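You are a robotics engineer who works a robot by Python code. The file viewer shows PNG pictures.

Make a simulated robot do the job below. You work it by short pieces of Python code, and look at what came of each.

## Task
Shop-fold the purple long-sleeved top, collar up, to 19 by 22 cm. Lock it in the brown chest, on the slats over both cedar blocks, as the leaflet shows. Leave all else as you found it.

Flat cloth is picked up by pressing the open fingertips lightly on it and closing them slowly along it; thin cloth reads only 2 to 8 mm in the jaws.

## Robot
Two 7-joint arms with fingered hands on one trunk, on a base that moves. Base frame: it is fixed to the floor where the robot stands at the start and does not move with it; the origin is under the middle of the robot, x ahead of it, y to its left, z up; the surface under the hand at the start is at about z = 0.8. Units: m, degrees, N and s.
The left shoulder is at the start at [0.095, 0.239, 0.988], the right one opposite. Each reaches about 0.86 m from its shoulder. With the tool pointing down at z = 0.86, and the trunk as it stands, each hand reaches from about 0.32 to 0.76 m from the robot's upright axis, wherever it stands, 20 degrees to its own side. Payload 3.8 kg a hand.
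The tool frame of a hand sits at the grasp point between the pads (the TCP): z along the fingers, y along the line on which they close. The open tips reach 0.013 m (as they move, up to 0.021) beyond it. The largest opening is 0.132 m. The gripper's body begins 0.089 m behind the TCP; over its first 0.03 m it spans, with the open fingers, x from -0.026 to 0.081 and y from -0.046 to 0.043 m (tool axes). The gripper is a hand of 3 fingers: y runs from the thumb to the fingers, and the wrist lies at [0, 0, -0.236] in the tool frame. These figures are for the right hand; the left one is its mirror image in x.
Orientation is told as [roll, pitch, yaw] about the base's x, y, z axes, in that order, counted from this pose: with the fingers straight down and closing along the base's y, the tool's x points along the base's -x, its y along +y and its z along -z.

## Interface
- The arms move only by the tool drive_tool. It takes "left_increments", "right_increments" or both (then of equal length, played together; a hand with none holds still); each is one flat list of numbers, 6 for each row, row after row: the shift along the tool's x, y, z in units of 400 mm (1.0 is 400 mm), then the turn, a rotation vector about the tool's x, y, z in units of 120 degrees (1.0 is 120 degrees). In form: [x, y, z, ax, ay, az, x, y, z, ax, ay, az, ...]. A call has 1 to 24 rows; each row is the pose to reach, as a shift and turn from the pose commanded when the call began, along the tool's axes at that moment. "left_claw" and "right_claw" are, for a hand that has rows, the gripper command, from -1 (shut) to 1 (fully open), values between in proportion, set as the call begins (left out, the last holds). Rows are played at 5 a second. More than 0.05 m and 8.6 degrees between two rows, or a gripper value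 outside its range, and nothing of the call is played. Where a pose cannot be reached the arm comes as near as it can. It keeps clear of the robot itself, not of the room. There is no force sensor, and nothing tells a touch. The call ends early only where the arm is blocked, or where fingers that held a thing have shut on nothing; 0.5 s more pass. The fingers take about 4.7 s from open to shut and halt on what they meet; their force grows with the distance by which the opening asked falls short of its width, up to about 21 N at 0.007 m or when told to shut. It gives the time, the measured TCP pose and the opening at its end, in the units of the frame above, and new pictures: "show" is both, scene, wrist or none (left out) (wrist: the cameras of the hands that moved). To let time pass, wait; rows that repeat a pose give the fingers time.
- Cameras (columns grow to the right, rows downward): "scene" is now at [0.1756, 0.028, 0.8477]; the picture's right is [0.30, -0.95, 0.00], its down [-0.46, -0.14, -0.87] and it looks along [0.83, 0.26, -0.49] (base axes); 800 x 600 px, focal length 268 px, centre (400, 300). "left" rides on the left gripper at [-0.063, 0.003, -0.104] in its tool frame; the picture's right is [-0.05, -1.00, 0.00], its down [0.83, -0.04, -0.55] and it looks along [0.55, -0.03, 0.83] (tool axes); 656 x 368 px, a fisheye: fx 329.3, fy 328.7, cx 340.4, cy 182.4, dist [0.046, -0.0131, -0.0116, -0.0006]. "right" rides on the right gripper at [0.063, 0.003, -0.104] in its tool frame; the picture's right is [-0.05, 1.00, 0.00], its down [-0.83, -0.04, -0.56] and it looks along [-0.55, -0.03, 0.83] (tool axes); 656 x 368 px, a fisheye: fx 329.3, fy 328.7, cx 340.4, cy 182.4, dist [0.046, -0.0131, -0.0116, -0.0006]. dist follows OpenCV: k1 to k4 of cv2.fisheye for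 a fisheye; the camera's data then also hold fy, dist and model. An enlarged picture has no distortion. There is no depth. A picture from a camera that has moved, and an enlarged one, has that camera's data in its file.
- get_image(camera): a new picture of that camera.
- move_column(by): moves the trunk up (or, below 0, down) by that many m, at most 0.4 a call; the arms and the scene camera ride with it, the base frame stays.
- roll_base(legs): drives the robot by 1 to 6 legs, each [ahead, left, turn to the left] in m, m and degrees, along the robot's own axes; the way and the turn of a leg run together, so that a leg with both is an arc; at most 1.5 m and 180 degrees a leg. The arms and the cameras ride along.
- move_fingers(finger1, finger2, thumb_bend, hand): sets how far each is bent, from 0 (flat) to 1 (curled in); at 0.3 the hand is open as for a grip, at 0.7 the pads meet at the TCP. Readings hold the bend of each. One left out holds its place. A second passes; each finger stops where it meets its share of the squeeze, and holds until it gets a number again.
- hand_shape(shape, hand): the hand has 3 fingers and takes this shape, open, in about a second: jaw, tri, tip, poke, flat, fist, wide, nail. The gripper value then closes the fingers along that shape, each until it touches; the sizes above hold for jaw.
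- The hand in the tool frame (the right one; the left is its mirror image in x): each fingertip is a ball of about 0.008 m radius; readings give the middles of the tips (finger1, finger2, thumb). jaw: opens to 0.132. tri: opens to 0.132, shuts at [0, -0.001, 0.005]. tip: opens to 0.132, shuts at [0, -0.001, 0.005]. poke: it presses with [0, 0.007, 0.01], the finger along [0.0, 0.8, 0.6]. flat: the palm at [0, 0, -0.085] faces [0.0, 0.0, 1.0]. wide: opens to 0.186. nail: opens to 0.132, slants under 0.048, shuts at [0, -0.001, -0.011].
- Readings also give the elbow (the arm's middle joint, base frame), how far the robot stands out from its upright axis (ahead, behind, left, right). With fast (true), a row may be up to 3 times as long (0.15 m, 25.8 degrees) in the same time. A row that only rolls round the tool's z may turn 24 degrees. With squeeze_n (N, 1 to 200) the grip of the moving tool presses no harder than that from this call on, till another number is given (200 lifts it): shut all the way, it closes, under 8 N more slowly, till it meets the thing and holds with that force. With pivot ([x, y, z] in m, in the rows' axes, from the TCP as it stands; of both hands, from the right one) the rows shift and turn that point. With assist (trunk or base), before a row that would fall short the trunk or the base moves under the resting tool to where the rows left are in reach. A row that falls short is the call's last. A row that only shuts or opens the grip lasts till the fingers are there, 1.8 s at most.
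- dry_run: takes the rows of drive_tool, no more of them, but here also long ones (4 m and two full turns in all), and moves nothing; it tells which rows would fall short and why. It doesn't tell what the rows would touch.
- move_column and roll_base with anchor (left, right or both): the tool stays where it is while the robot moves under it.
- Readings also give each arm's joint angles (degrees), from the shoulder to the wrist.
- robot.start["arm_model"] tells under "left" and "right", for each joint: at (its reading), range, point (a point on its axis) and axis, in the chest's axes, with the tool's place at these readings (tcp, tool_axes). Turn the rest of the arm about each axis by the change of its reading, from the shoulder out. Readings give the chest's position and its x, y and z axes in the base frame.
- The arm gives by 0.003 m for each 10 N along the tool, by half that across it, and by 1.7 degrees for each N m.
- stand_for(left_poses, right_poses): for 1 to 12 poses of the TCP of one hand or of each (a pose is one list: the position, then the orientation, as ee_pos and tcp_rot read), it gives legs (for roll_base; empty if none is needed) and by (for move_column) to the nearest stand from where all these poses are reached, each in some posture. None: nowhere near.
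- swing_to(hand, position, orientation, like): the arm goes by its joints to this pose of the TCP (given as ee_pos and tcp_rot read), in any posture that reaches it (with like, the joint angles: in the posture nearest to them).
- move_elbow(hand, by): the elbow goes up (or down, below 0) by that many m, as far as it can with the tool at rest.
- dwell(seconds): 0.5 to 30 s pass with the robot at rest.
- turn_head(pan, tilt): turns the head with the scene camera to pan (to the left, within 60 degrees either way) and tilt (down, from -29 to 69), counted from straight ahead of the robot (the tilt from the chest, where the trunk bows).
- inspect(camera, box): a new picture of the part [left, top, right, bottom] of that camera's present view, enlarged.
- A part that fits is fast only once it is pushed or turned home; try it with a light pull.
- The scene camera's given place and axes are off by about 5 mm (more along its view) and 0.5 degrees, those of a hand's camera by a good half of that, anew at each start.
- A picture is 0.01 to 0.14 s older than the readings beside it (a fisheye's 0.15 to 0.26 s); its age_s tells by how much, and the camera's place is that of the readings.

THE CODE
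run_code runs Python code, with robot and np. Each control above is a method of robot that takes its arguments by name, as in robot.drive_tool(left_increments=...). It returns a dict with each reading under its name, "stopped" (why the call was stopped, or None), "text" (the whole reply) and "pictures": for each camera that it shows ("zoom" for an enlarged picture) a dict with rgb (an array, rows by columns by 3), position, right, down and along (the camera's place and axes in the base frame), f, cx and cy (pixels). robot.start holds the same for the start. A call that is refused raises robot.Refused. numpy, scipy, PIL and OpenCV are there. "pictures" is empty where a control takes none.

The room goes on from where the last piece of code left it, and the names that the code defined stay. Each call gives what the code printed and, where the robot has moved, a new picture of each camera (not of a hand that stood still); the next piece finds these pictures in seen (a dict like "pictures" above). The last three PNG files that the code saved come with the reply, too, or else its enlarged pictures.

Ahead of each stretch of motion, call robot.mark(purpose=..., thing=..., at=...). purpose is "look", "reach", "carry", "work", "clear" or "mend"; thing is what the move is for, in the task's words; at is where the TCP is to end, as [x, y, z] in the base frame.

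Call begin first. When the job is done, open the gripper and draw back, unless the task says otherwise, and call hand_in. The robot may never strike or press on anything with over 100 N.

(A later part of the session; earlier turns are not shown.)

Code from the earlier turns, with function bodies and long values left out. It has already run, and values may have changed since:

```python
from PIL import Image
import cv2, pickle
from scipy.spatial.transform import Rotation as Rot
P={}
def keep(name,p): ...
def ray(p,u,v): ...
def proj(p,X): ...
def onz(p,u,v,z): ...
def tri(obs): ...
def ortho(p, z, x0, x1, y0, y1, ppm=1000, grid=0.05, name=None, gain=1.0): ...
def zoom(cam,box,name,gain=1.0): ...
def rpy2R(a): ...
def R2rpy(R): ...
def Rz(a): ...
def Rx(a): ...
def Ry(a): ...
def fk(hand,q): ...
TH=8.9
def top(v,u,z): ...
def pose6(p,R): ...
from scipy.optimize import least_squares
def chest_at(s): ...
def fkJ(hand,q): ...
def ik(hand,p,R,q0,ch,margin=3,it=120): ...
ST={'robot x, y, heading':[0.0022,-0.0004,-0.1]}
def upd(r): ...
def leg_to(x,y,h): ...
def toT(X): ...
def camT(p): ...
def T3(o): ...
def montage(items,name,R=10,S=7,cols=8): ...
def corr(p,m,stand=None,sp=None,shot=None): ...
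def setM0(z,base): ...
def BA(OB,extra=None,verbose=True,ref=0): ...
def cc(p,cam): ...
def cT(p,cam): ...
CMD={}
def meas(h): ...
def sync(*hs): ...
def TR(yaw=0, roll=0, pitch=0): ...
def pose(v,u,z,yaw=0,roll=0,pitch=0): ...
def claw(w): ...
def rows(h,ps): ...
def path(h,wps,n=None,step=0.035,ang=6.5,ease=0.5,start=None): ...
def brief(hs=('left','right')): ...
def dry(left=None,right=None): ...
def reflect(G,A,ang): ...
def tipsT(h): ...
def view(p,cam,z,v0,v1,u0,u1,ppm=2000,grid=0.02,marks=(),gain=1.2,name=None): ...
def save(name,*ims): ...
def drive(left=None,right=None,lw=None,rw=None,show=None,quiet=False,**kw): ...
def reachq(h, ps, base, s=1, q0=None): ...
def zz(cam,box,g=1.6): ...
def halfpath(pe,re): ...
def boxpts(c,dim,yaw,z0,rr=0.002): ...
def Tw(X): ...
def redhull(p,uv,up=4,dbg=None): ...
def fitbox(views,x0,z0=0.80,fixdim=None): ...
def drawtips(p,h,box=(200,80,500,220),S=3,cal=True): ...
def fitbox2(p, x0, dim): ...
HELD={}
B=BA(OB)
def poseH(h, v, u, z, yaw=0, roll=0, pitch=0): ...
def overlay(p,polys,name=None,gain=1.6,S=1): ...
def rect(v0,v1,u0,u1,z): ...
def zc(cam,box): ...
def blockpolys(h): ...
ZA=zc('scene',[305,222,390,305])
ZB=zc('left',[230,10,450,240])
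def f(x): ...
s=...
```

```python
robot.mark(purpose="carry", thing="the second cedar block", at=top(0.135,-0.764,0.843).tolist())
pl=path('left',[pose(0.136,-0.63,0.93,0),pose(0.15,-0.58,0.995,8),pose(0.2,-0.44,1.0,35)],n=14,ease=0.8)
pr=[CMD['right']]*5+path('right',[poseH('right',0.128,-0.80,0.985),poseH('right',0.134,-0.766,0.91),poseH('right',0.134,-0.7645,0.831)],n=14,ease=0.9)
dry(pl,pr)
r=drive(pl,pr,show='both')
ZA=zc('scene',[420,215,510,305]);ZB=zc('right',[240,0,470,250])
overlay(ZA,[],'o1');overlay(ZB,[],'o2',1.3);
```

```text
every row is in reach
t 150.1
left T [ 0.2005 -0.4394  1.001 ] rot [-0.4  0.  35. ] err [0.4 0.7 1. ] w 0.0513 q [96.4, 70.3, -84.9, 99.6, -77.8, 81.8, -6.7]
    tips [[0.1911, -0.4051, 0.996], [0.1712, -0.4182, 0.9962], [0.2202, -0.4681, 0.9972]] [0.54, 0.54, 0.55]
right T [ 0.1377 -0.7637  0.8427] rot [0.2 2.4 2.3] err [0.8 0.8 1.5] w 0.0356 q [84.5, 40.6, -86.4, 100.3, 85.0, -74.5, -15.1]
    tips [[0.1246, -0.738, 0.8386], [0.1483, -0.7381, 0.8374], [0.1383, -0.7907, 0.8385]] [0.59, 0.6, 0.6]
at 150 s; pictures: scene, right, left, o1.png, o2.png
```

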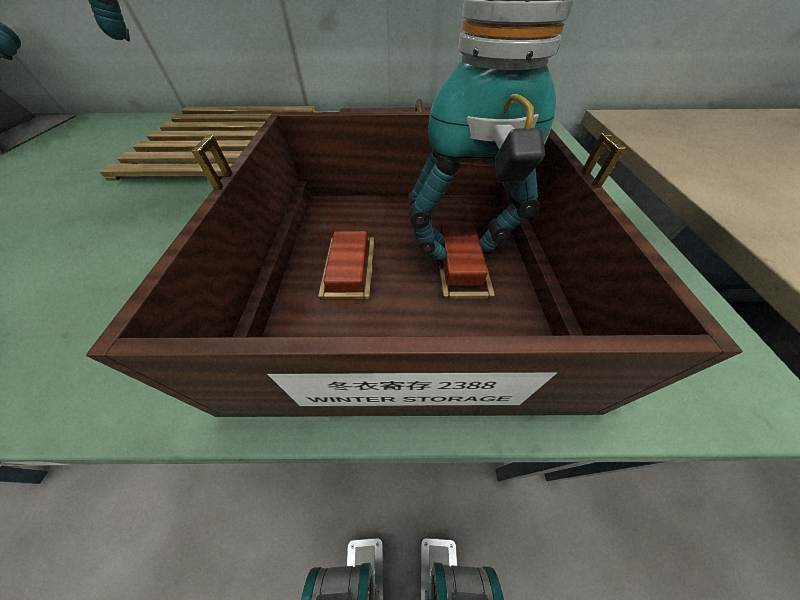

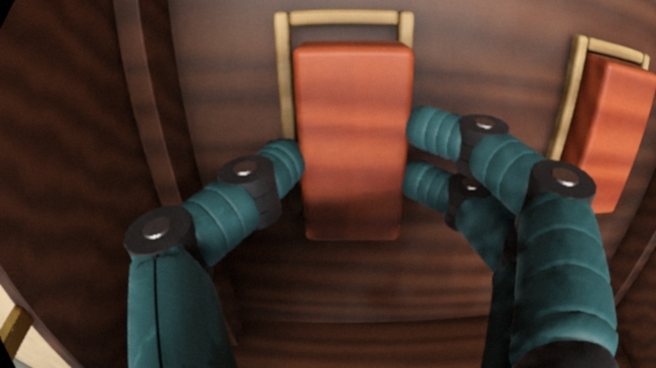

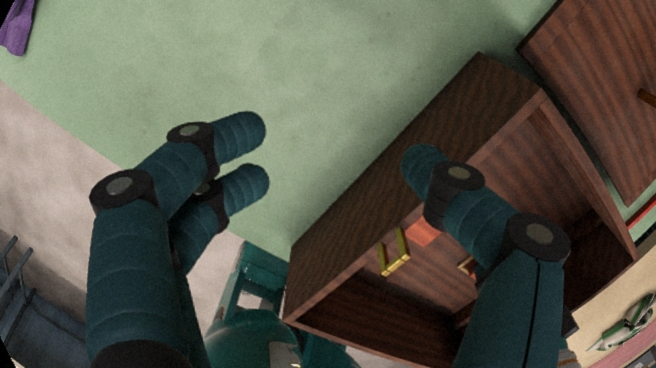

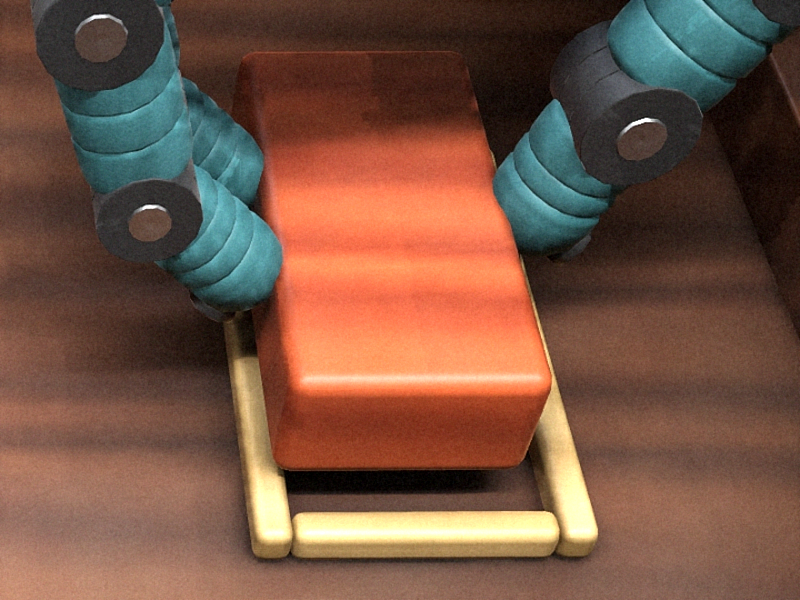

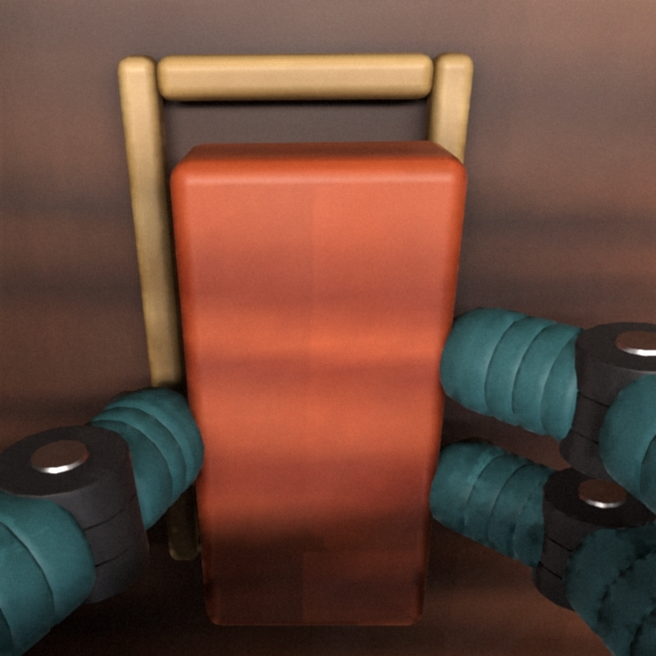

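```python
def f(x):
    c=x[:3];Rb=Rot.from_euler('xyz',x[3:6],degrees=True).as_matrix();d=np.array([0.0793,0.039,x[6]])/2
    q=dict(ZB);q['position']=ZB['position']+Rz(TH)@x[7:10]
    cor=lambda a,b,k:Tw(c+Rb@(d*[a,b,k]));o=[]
    for s,uv in[((1,1,1),(243,51)),((1,-1,1),(468,51)),((-1,1,1),(291,385)),((-1,-1,1),(555,384)),((-1,1,-1),(277,471)),((-1,-1,-1),(524,469))]:o+=list(proj(ZA,cor(*s))-uv)
    for s,uv in[((-1,-1,1),(168,175)),((-1,1,1),(469,170)),((1,-1,1),(206,627)),((1,1,1),(425,626)),((-1,-1,-1),(191,144)),((-1,1,-1),(441,141))]:o+=list(proj(q,cor(*s))-uv)
    fc=np.array([x[10],x[11],0.8155]);fr=lambda a,b:Tw(fc+[a*0.0937/2,b*0.0533/2,0])
    for s,uv in[((-1,-1),(117,62)),((-1,1),(475,59)),((1,-1),(169,561))]:o+=list(proj(q,fr(*s))-uv)
    for s,uv in[((-1,1),(249,539)),((-1,-1),(600,537))]:o+=list(proj(ZA,fr(*s))-uv)
    return np.array(o)
s=least_squares(f,[0.135,-0.764,0.83,0,0,0,0.02,0,0,0,0.135,-0.764],x_scale=[.001]*3+[1]*3+[.001]*6)
print(np.round(s.x,4),np.round(np.sqrt((s.fun**2).mean()),2));print('offset',np.round(s.x[:2]-s.x[10:12],4))
```

```text
[ 0.1395 -0.7613  0.8285 -0.0572  0.176  -0.2201  0.0203  0.001   0.003
 -0.0008  0.1351 -0.764 ] 2.73
offset [0.0043 0.0028]
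at 150 s; pictures: none, as the robot has not moved
```

```python
robot.mark(purpose="carry", thing="the second cedar block", at=top(0.133,-0.7665,0.832).tolist())
p0,R0_=CMD['right'];dv=Rz(TH)@np.array([-0.0043,-0.0028,0]);Rn=Rz(0.2)@R0_
r=drive(right=[(p0+dv*0.8+[0,0,-0.0005],Rn),(p0+dv+[0,0,-0.002],Rn),(p0+dv+[0,0,-0.006],Rn),(p0+dv+[0,0,-0.0095],Rn),(p0+dv+[0,0,-0.0115],Rn)],show='wrist')
overlay(zc('scene',[420,215,510,305]),[],'o1');
```

```text
t 151.4
right T [ 0.1334 -0.7674  0.8353] rot [0.5 2.3 2.2] err [ 1.  -0.   5.6] w 0.0362 q [83.4, 41.1, -86.7, 101.1, 83.9, -73.7, -14.7]
    tips [[0.1207, -0.7428, 0.8317], [0.1442, -0.7418, 0.8301], [0.134, -0.7959, 0.8301]] [0.6, 0.6, 0.59]
at 151 s; pictures: scene, right, o1.png
```

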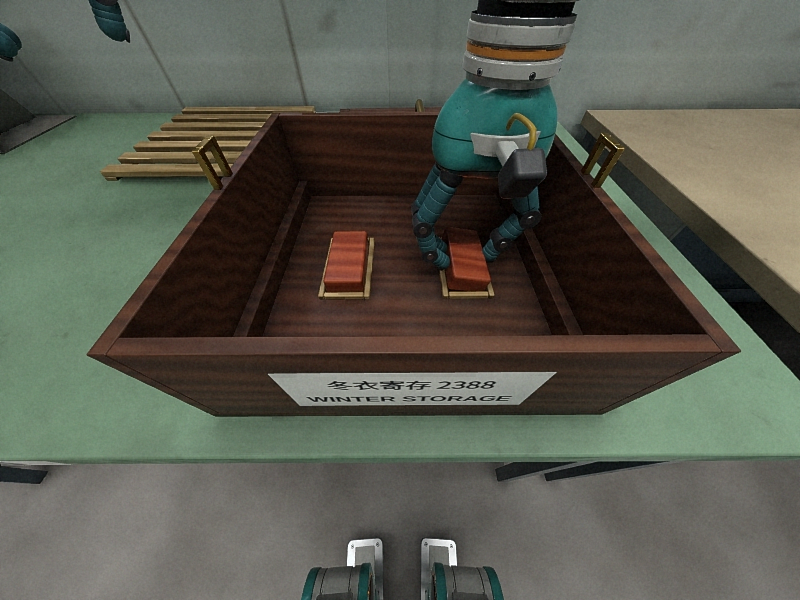

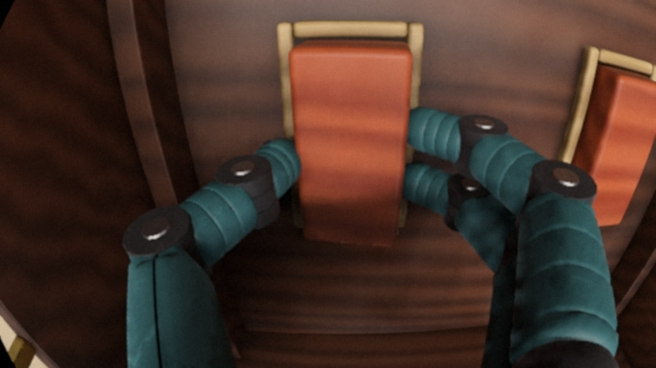

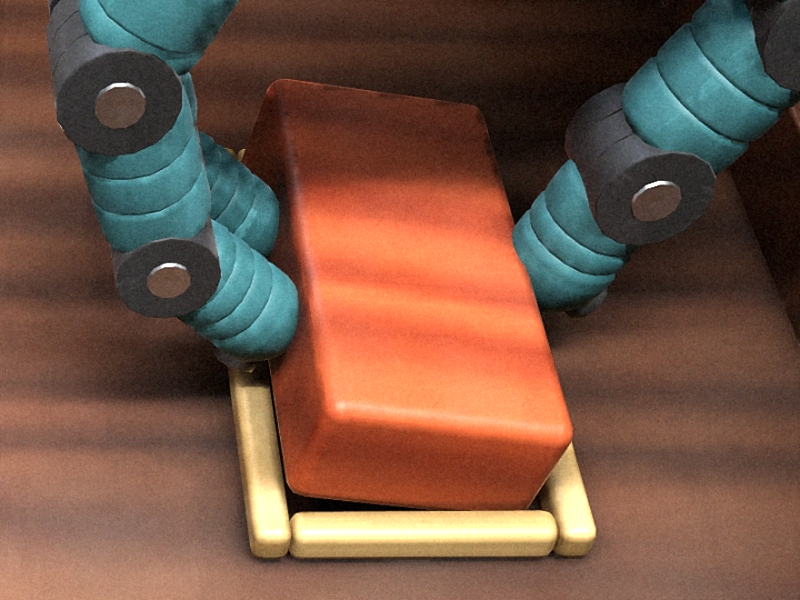

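```python
robot.mark(purpose="mend", thing="seat the second cedar block", at=top(0.133,-0.770,0.833).tolist())
p0,R0_=CMD['right'];du=Rz(TH)@np.array([0,-0.0025,0])
r=drive(right=[(p0+du*0.5+[0,0,0.002],R0_),(p0+du+[0,0,0.002],R0_),(p0+du+[0,0,0.001],R0_)],quiet=True)
robot.mark(purpose="clear", thing="the second cedar block", at=top(0.133,-0.769,0.858).tolist())
p0,R0_=CMD['right']
r=drive(right=[(p0+[0,0,d],R0_) for d in(0.002,0.004,0.007,0.015,0.027)],rw=0.052,show='wrist')
overlay(zc('scene',[420,215,510,305]),[],'o1');
```

```text
t 153.7
right T [ 0.1322 -0.7692  0.8595] rot [0.2 2.3 2.3] err [-0.4  0.5  1.8] w 0.0516 q [86.0, 42.6, -86.2, 103.0, 86.4, -75.0, -14.3]
    tips [[0.1179, -0.7357, 0.8541], [0.1422, -0.7341, 0.8537], [0.1325, -0.8043, 0.8553]] [0.54, 0.54, 0.54]
at 154 s; pictures: scene, right, o1.png
```

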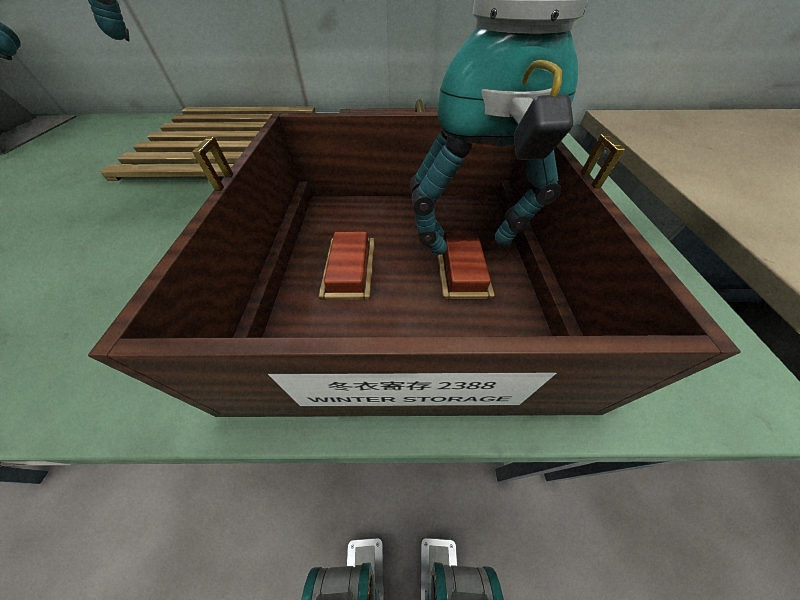

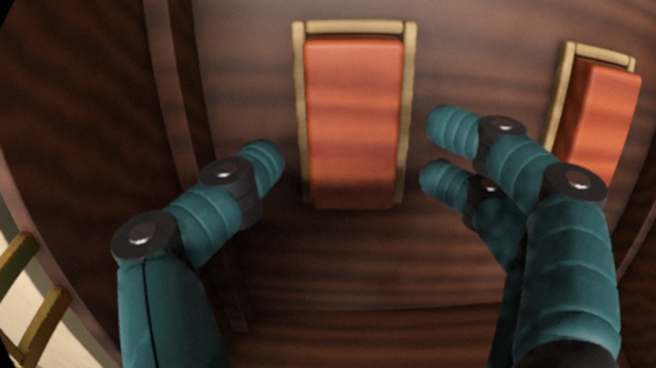

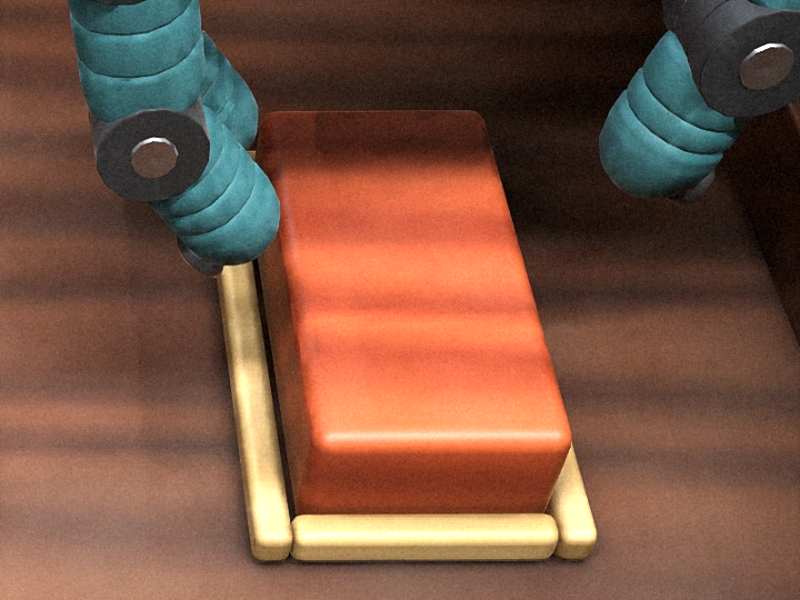

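```python
save('o1',view(P['f_r'],'right',0.822,0.32,0.66,-0.52,-0.17,ppm=2000,gain=1.3),view(P['e_s'],'scene',0.818,0.32,0.66,-0.52,-0.17,ppm=2000,gain=1.5))
save('o2',ortho(camT(B['cam']['z4']),0.818,0.32,0.66,-0.52,-0.17,ppm=2000,grid=0.02,gain=1.5),ortho(camT(B['cam']['h_r']),0.808,0.15,0.68,-1.05,-0.6,ppm=1300,grid=0.05,gain=1.3))
```

```text
at 154 s; pictures: o1.png, o2.png
```

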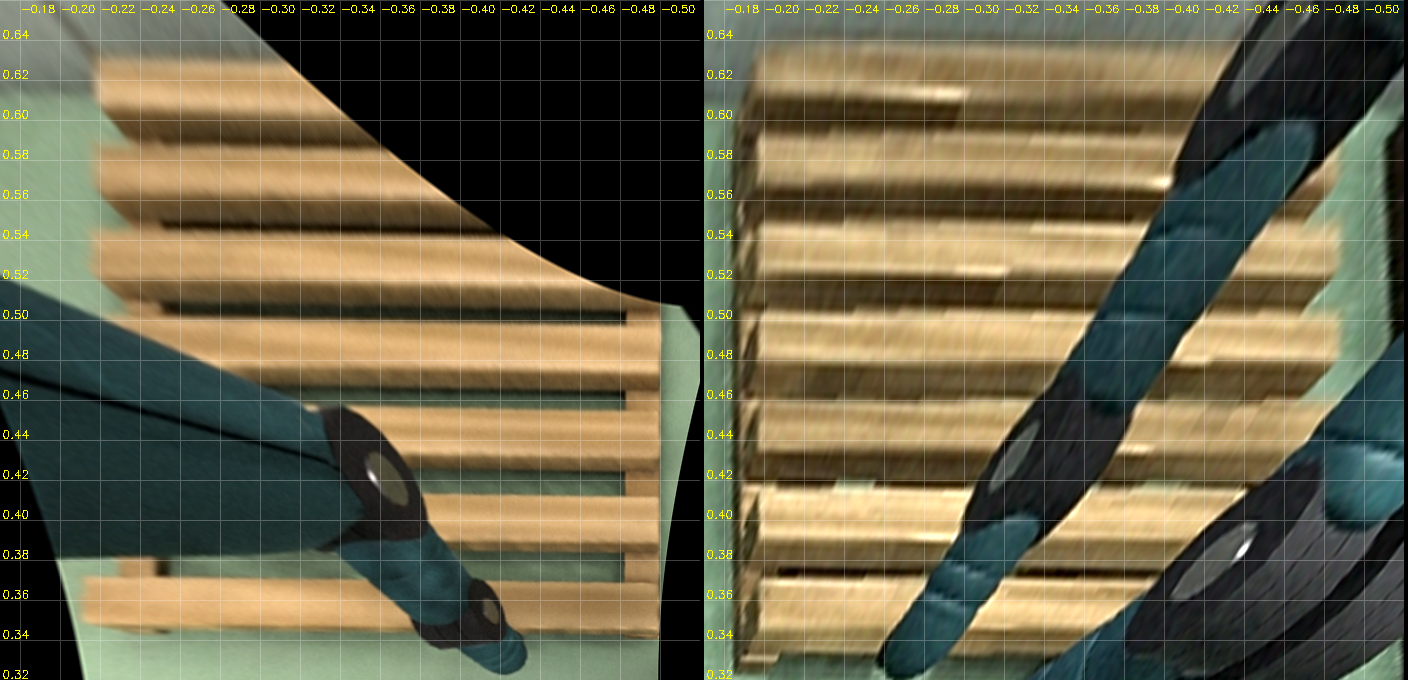

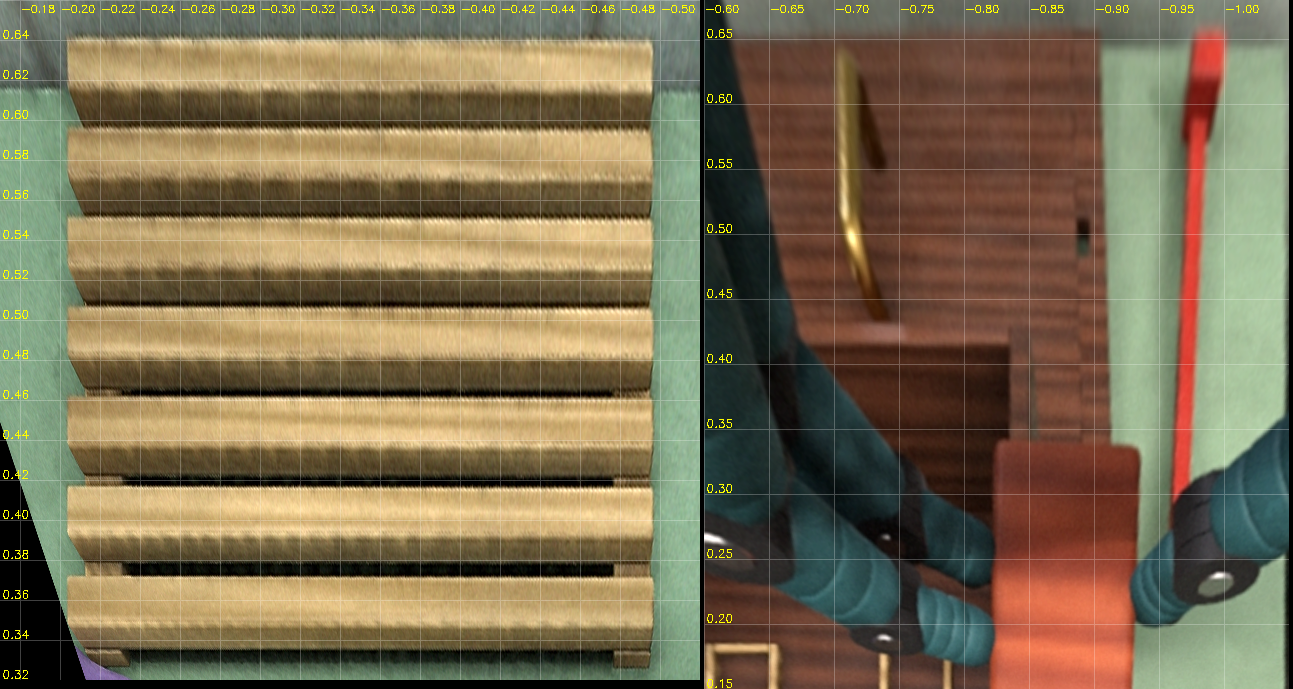

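```python
ims=[]
for nm,c in(('f_l','left'),('e_l','left'),('e_r','right')):
    im=view(P[nm],c,0.80,-0.45,0.05,-0.25,0.25,ppm=800,grid=0.05,gain=1.5)
    cv2.circle(im,(int((0.25-0.0106)*800),int((0.05+0.206)*800)),4,(255,0,0),-1);ims.append(im)
save('o1',*ims)
ims=[]
for nm,c,b in(('a_left','left',(-0.267,0.002)),('h_l','left',(-0.2675,-0.695))):
    im=view(P[nm],c,0.80,b[0]-0.25,b[0]+0.3,b[1]-0.3,b[1]+0.3,ppm=800,grid=0.05,gain=1.5)
    cv2.circle(im,(240,240),4,(255,0,0),-1);ims.append(im)
save('o2',*ims)
```

```text
at 154 s; pictures: o1.png, o2.png
```

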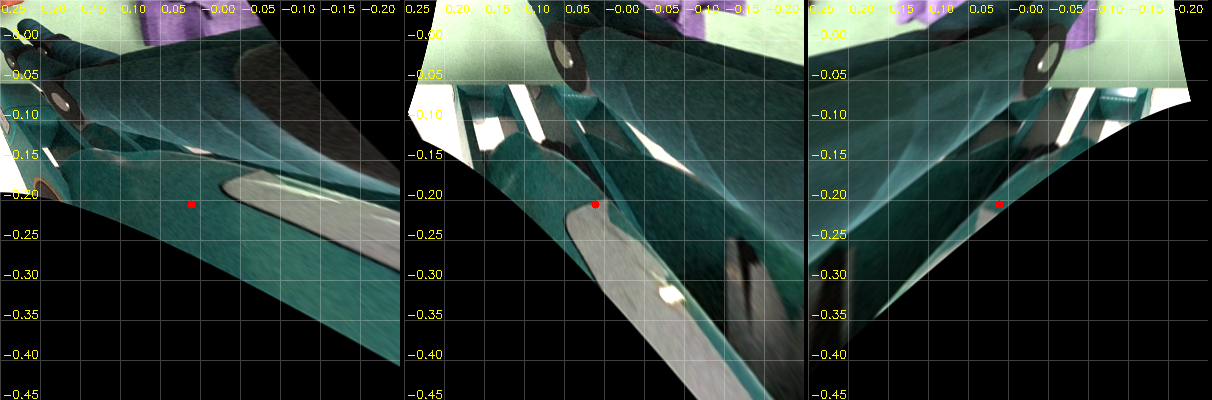

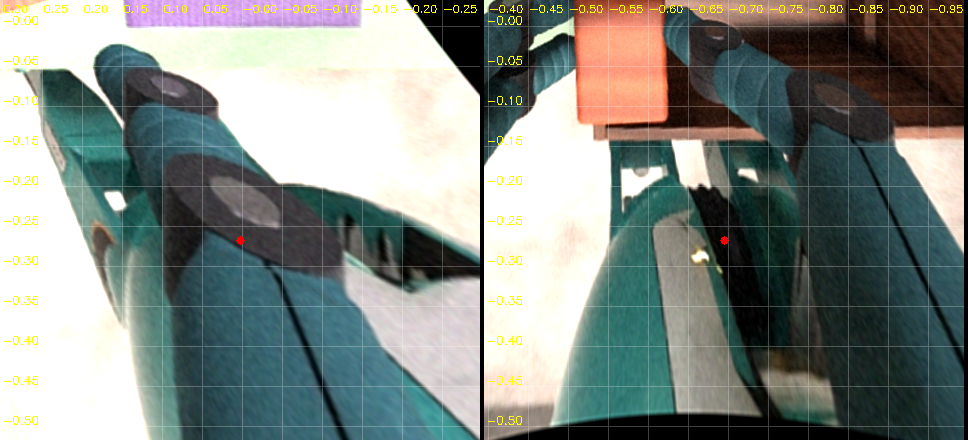

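```python
import warnings;warnings.filterwarnings('ignore')
for base in((-0.19,-0.62,-20),(-0.18,-0.60,-15),(-0.17,-0.60,-10),(-0.16,-0.59,0)):
    print(base,[reachq('left',[pose(0.35,-0.38,0.92,70),pose(v,-0.35,0.86,90),pose(v,-0.35,0.814,90)],base)[-1] for v in(0.497,0.452)])
```

```text
(-0.19, -0.62, -20) [(np.float64(0.2), [75, 57, -91, 39, -71, 69, 15]), (np.float64(0.1), [75, 68, -93, 63, -75, 63, 27])]
(-0.18, -0.6, -15) [(np.float64(0.0), [78, 47, -90, 33, -73, 71, 14]), (np.float64(0.1), [78, 60, -92, 59, -77, 65, 29])]
(-0.17, -0.6, -10) [(np.float64(0.2), [80, 36, -88, 21, -74, 73, 9]), (np.float64(0.1), [80, 52, -91, 55, -78, 67, 27])]
(-0.16, -0.59, 0) [(np.float64(22.7), [84, 24, -89, 17, -76, 72, 9]), (np.float64(0.3), [83, 33, -90, 37, -79, 71, 19])]
at 154 s; pictures: none, as the robot has not moved
```

```python
robot.mark(purpose="clear", thing="the second cedar block", at=top(0.11,-0.88,1.0).tolist())
r=drive(right=path('right',[pose(0.133,-0.772,0.94,1),pose(0.125,-0.81,0.995),pose(0.11,-0.89,1.005)],n=9,ease=0.8),quiet=True)
def goto(v,u,h,**kw):
    t_=top(v,u,0);r=upd(robot.roll_base(legs=[leg_to(t_[0],t_[1],TH+h)],**kw));sync()
    b=ST['robot x, y, heading'];print('base',r['stopped'],np.round(toT([b[0],b[1],0])[:2],4),round(b[2]-TH,1));return r
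robot.mark(purpose="reach", thing="the slats", at=top(0.495,-0.35,0.85).tolist())
r=goto(-0.19,-0.62,-20)
pl=path('left',[pose(0.43,-0.42,0.97,60),pose(0.488,-0.358,0.89,86),pose(0.495,-0.35,0.85,90)],n=17,ease=0.8)
dry(pl)
r=drive(pl,lw=0.117,show='both');pp=r['pictures']
view(pp['left'],'left',0.815,0.32,0.68,-0.53,-0.17,ppm=2000,marks=tipsT('left'),name='o1');
```

```text
base None [-0.1875 -0.6215] -20.1
every row is in reach
t 162.8
left T [ 0.4945 -0.3505  0.854 ] rot [-0.2  0.1 89.8] err [-0.4 -0.5  4. ] w 0.1161 q [77.9, 61.8, -90.0, 46.6, -72.6, 71.0, 18.2]
    tips [[0.4277, -0.3386, 0.8491], [0.4283, -0.3627, 0.8483], [0.5628, -0.3506, 0.8507]] [0.35, 0.35, 0.35]
at 163 s; pictures: scene, right, left, o1.png
```

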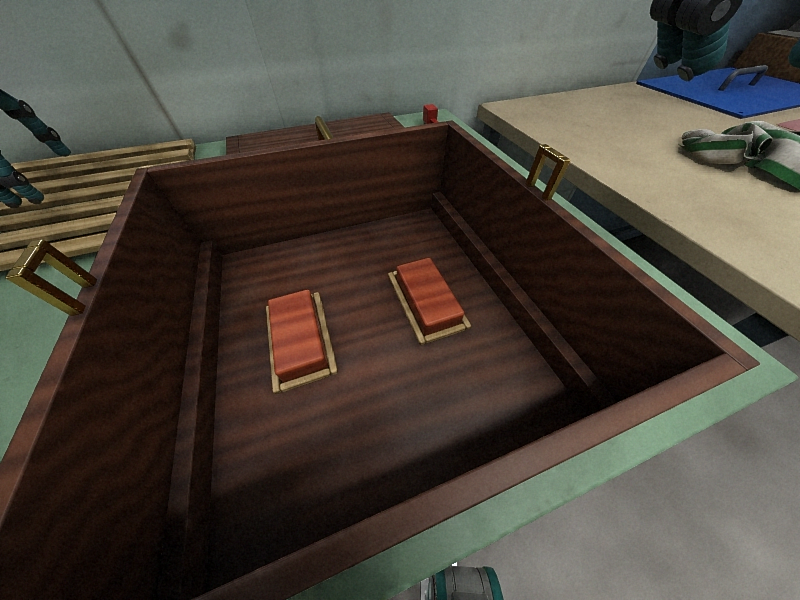

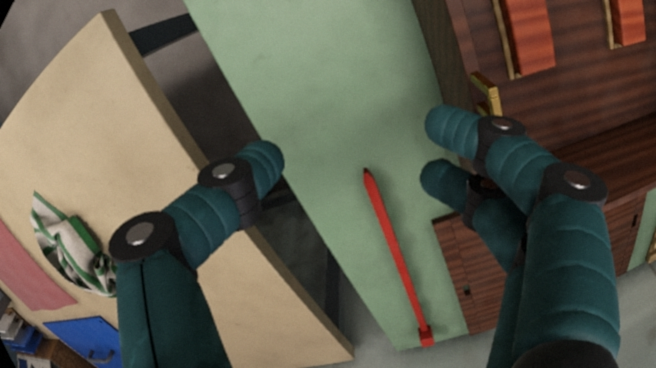

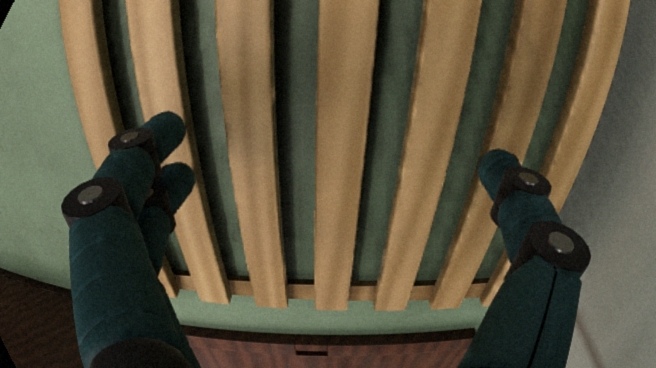

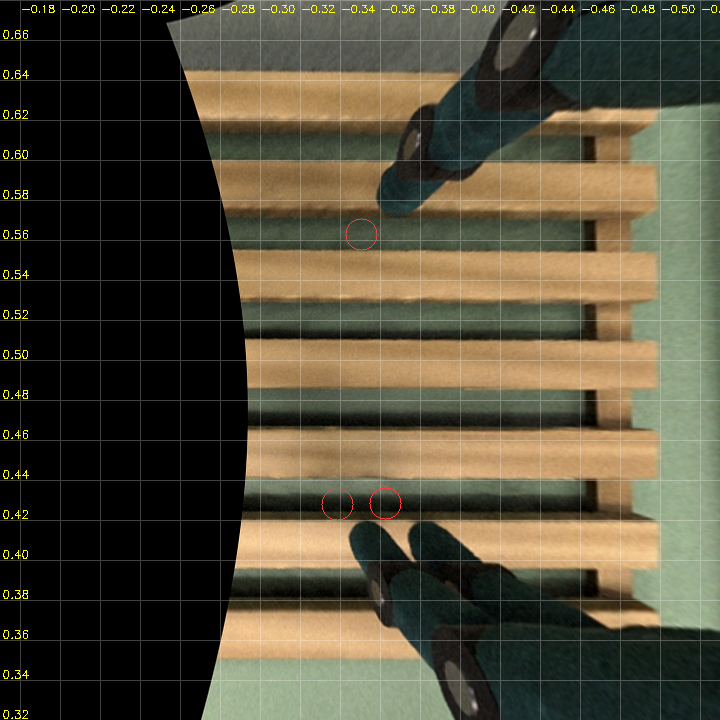

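```python
P['i_r']=seen['right'];P['i_s']=seen['scene'];P['i_l']=pp['left']
sync('left')
r=drive(path('left',[pose(0.497,-0.3525,0.8305,90)],n=4,ease=1),show='wrist')
ZB=r['pictures']['left']
Image.fromarray(drawtips(ZB,'left',box=(100,80,580,230),S=3)).save('o1.png')
view(ZB,'left',0.815,0.38,0.62,-0.44,-0.28,ppm=3000,marks=tipsT('left'),name='o2',grid=0.01);
```

```text
t 164.0
left T [ 0.4971 -0.3516  0.83  ] rot [-0.1  0.1 90.4] err [-0.1  0.9 -0.5] w 0.1161 q [75.7, 58.6, -89.7, 42.0, -72.2, 69.7, 16.6]
    tips [[0.4301, -0.3405, 0.8253], [0.431, -0.3645, 0.8244], [0.5654, -0.351, 0.8266]] [0.35, 0.35, 0.35]
at 164 s; pictures: scene, left, o1.png, o2.png
```

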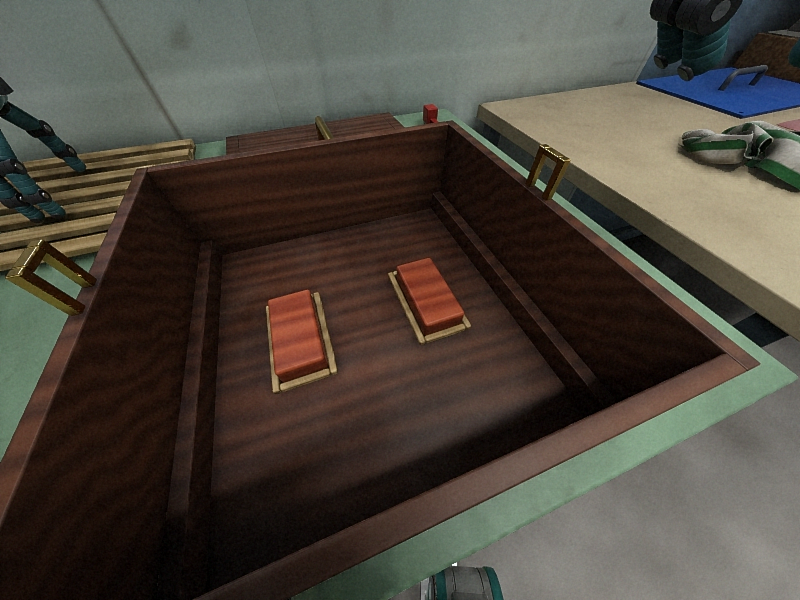

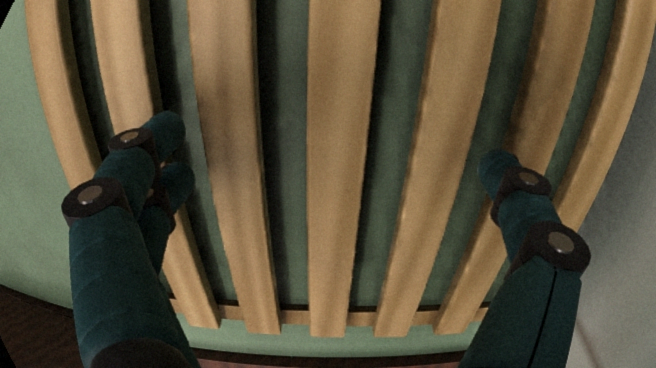

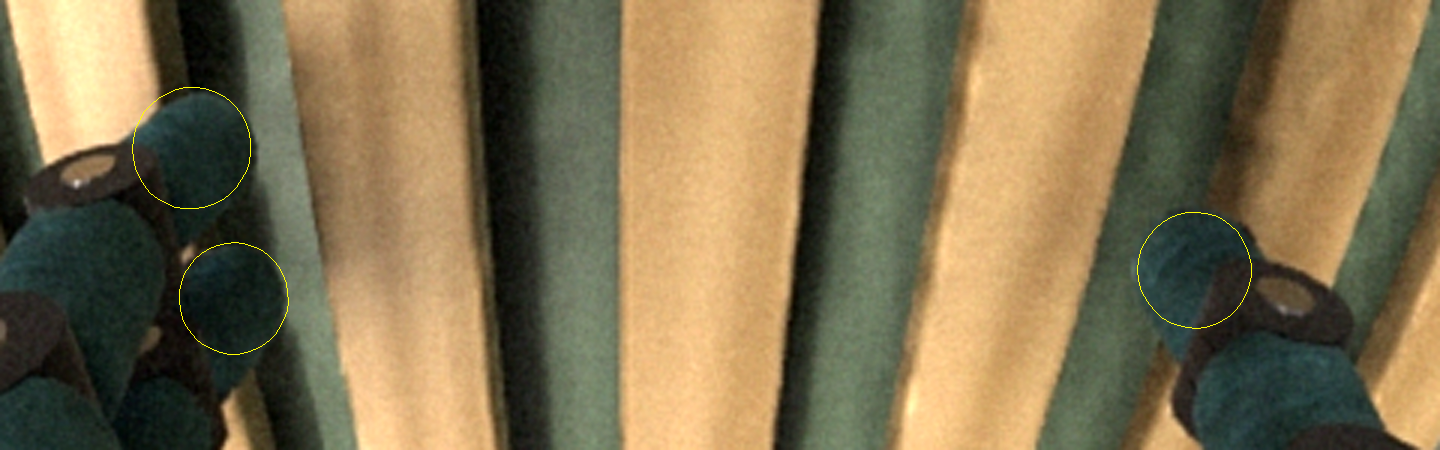

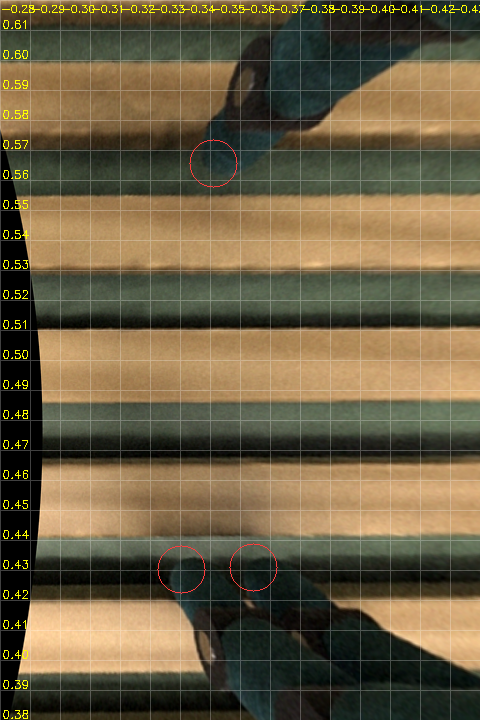

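```python
robot.mark(purpose="reach", thing="the slats", at=top(0.497,-0.3525,0.815).tolist())
r=drive(path('left',[pose(0.4972,-0.3525,0.8155,89.8,0,-0.5)],n=4,ease=1))
if abs(meas('left')[0][2]-0.8155)<0.0025:
    r=drive([CMD['left']],lw=0.09,squeeze_n=200)
```

```text
t 165.0
left T [ 0.4977 -0.3519  0.815 ] rot [ 0.2  0.  90. ] err [ 0.4  0.7 -0.5] w 0.1161 q [74.4, 56.1, -89.4, 38.1, -71.8, 69.4, 14.5]
    tips [[0.4308, -0.3403, 0.8106], [0.4315, -0.3644, 0.8097], [0.566, -0.3518, 0.8113]] [0.35, 0.35, 0.35]
t 166.0
left T [ 0.4979 -0.3521  0.8151] rot [ 0.1  0.  90. ] err [ 0.6  0.5 -0.4] w 0.1094 q [74.4, 56.2, -89.4, 38.2, -71.8, 69.3, 14.6]
    tips [[0.4345, -0.34, 0.8109], [0.4349, -0.3642, 0.8098], [0.5618, -0.3522, 0.811]] [0.37, 0.37, 0.37]
at 166 s; pictures: scene, left
```

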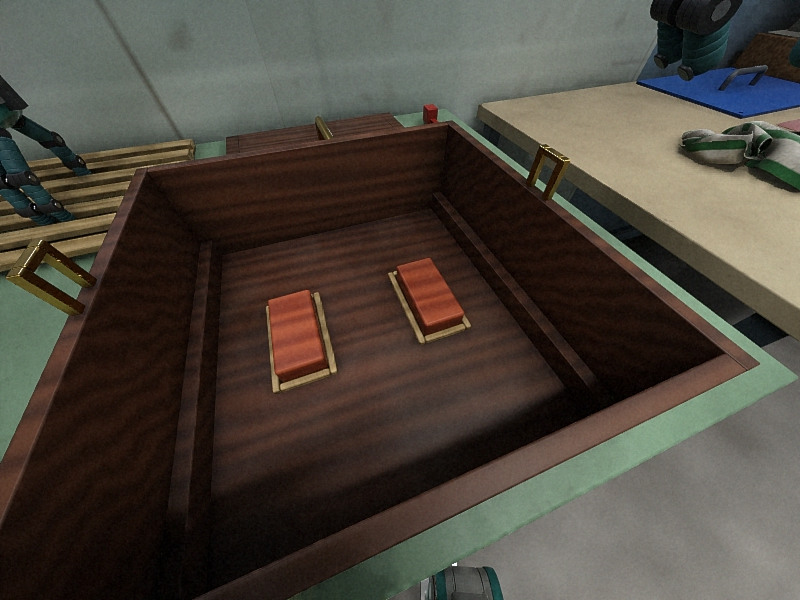

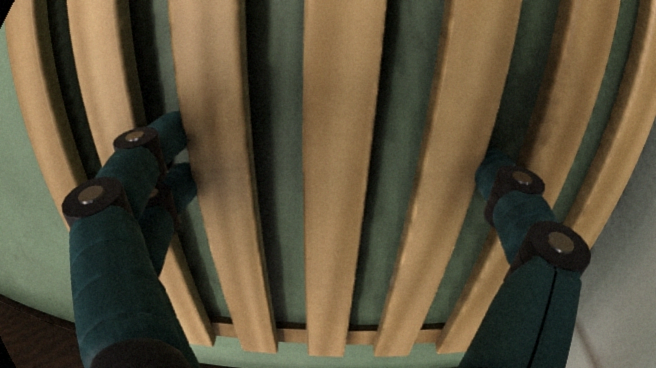

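```python
p,R=meas('left');HELD['left']=(R.T@(top(0.4978,-0.3525,0.8075)-p),R.T@Rz(TH));print(HELD['left'][0])
robot.mark(purpose="carry", thing="the slats", at=top(0.27,-0.66,0.985).tolist())
pl=path('left',[poseH('left',0.492,-0.352,0.835),poseH('left',0.46,-0.36,0.93),poseH('left',0.40,-0.43,0.974),poseH('left',0.27,-0.66,0.978)],n=24,ease=0.9)
pr=path('right',[pose(0.07,-1.01,1.02,-15)],n=12)
dry(pl,pr)
r=drive(pl[:6],pr[:6],show='wrist')
```

```text
[0.00038743 0.00007742 0.00760015]
every row is in reach
t 168.4
left T [ 0.4751 -0.354   0.9051] rot [ 0.2 -0.1 90. ] err [ 0.2  0.2 -0.1] w 0.1083 q [82.4, 69.6, -89.7, 59.6, -74.4, 74.6, 25.0]
    tips [[0.4117, -0.3419, 0.901], [0.4121, -0.3661, 0.8999], [0.539, -0.3541, 0.9009]] [0.37, 0.37, 0.37]
right T [ 0.0838 -0.971   1.016 ] rot [  0.   -0.9 -17.6] err [-1.  -0.4  2.7] w 0.0516 q [91.1, 78.0, -74.1, 121.4, 100.8, -85.4, -29.4]
    tips [[0.082, -0.9348, 1.0098], [0.1055, -0.9416, 1.0107], [0.0723, -1.0042, 1.0119]] [0.54, 0.54, 0.54]
at 168 s; pictures: scene, right, left
```

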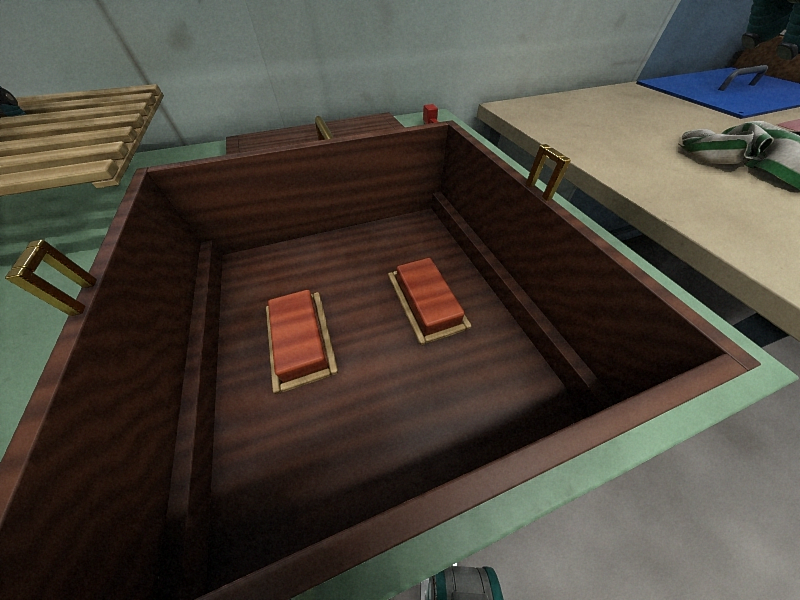

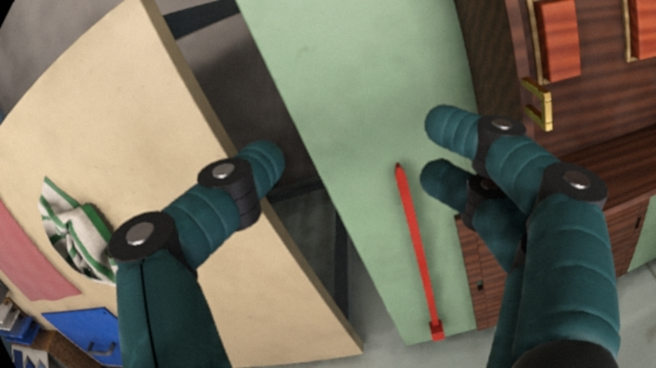

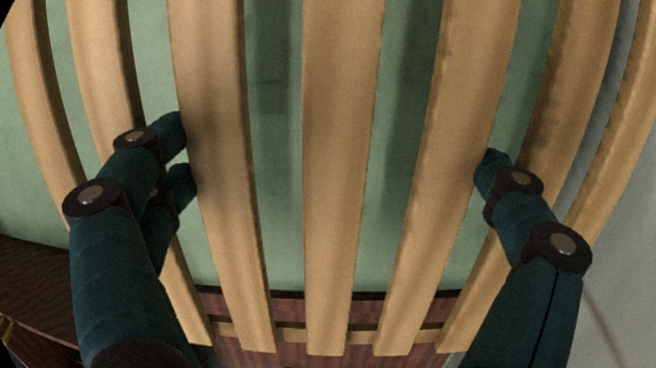

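```python
P['j_r']=seen['right']
r=drive(pl[6:],pr[6:],quiet=True)
if not r.get('bad'):
    r=goto(-0.285,-0.685,0,anchor='left');brief()
```

```text
base None [-0.2858 -0.6835] 0.0
left T [ 0.2736 -0.6601  0.9852] rot [-0.2 -0.1 90.4] err [0. 0. 0.] w 0.1083 q [102.7, 25.4, -85.5, 55.5, -77.1, 84.9, 50.4]
    tips [[0.2102, -0.6485, 0.9807], [0.2107, -0.6727, 0.9796], [0.3376, -0.6598, 0.9814]] [0.37, 0.37, 0.38]
right T [ 0.0927 -0.9604  1.023 ] rot [ 0.1 -0.4  5. ] err [0. 0. 0.] w 0.0516 q [89.3, 84.4, -73.0, 120.2, 102.5, -86.0, -39.5]
    tips [[0.0771, -0.9277, 1.017], [0.1014, -0.9249, 1.0176], [0.0949, -0.9955, 1.0188]] [0.54, 0.54, 0.54]
at 176 s; pictures: scene, right, left
```

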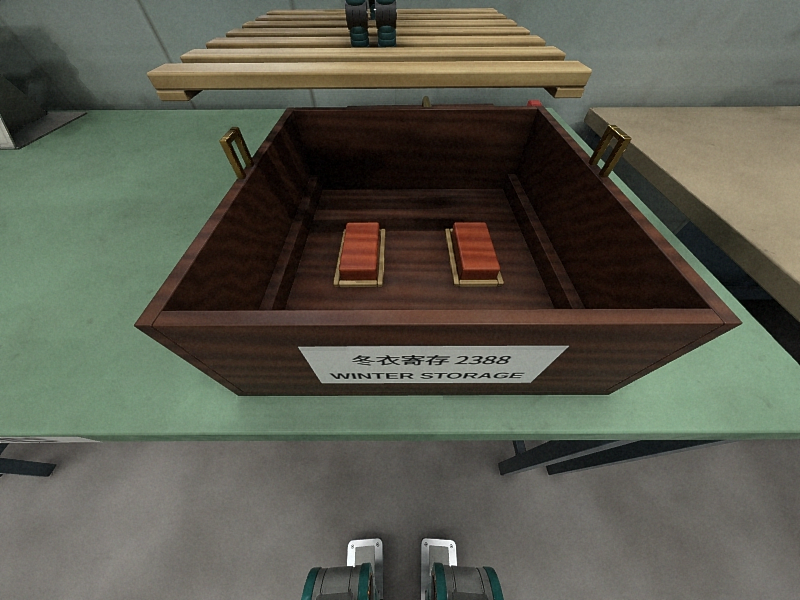

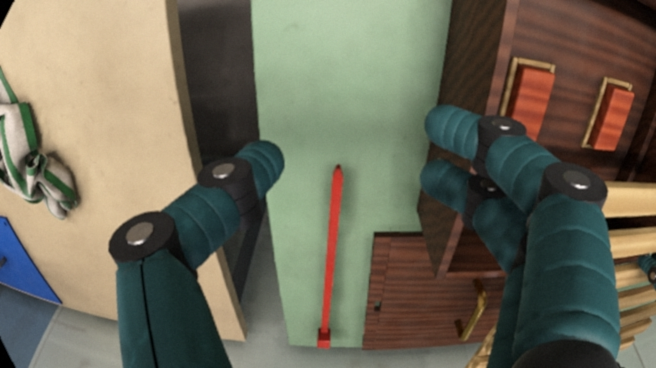

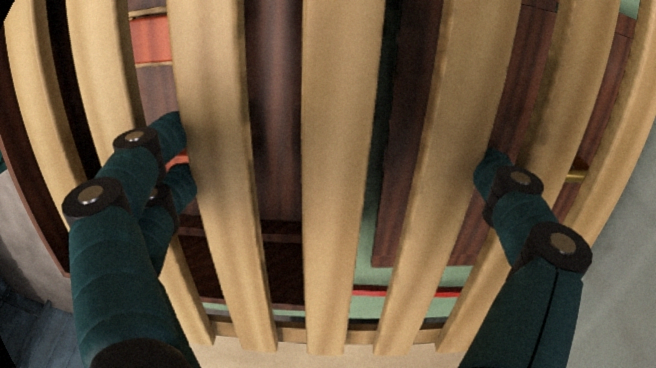

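```python
P['k_r']=seen['right']
robot.mark(purpose="carry", thing="the slats", at=top(0.135,-0.6994,0.967).tolist())
pl=path('left',[poseH('left',0.17,-0.692,0.97),poseH('left',0.135,-0.6994,0.9595)],n=9,ease=0.9)
dry(pl+[poseH('left',0.135,-0.6994,0.84)])
r=drive(pl,show='both')
def rackpolys():
    p,R=meas('left');c=p+R@HELD['left'][0];Rb=R@HELD['left'][1]
    return [([tuple(toT(c+Rb@np.array([a*0.1467,b*0.1465,0.0075]))) for a,b in((1,1),(1,-1),(-1,-1),(-1,1),(1,1))],(0,255,255))]
CH=[(rect(-0.0245,0.294,-0.5398,-0.859,0.914),(0,255,0)),(rect(-0.0145,0.284,-0.5498,-0.849,0.914),(0,255,0))]
ZA=zc('scene',[0,40,400,340]);ZB=zc('scene',[400,40,800,340])
overlay(ZA,CH+rackpolys(),'o1');overlay(ZB,CH+rackpolys(),'o2');
```

```text
every row is in reach
t 178.9
left T [ 0.1359 -0.6988  0.9714] rot [ 0.  -0.1 90.1] err [0.8 0.4 4.3] w 0.1083 q [103.9, 32.4, -85.8, 92.5, -79.4, 79.2, 79.8]
    tips [[0.0725, -0.6868, 0.9671], [0.0729, -0.711, 0.966], [0.1998, -0.6988, 0.9674]] [0.37, 0.37, 0.38]
at 179 s; pictures: scene, left, o1.png, o2.png
```

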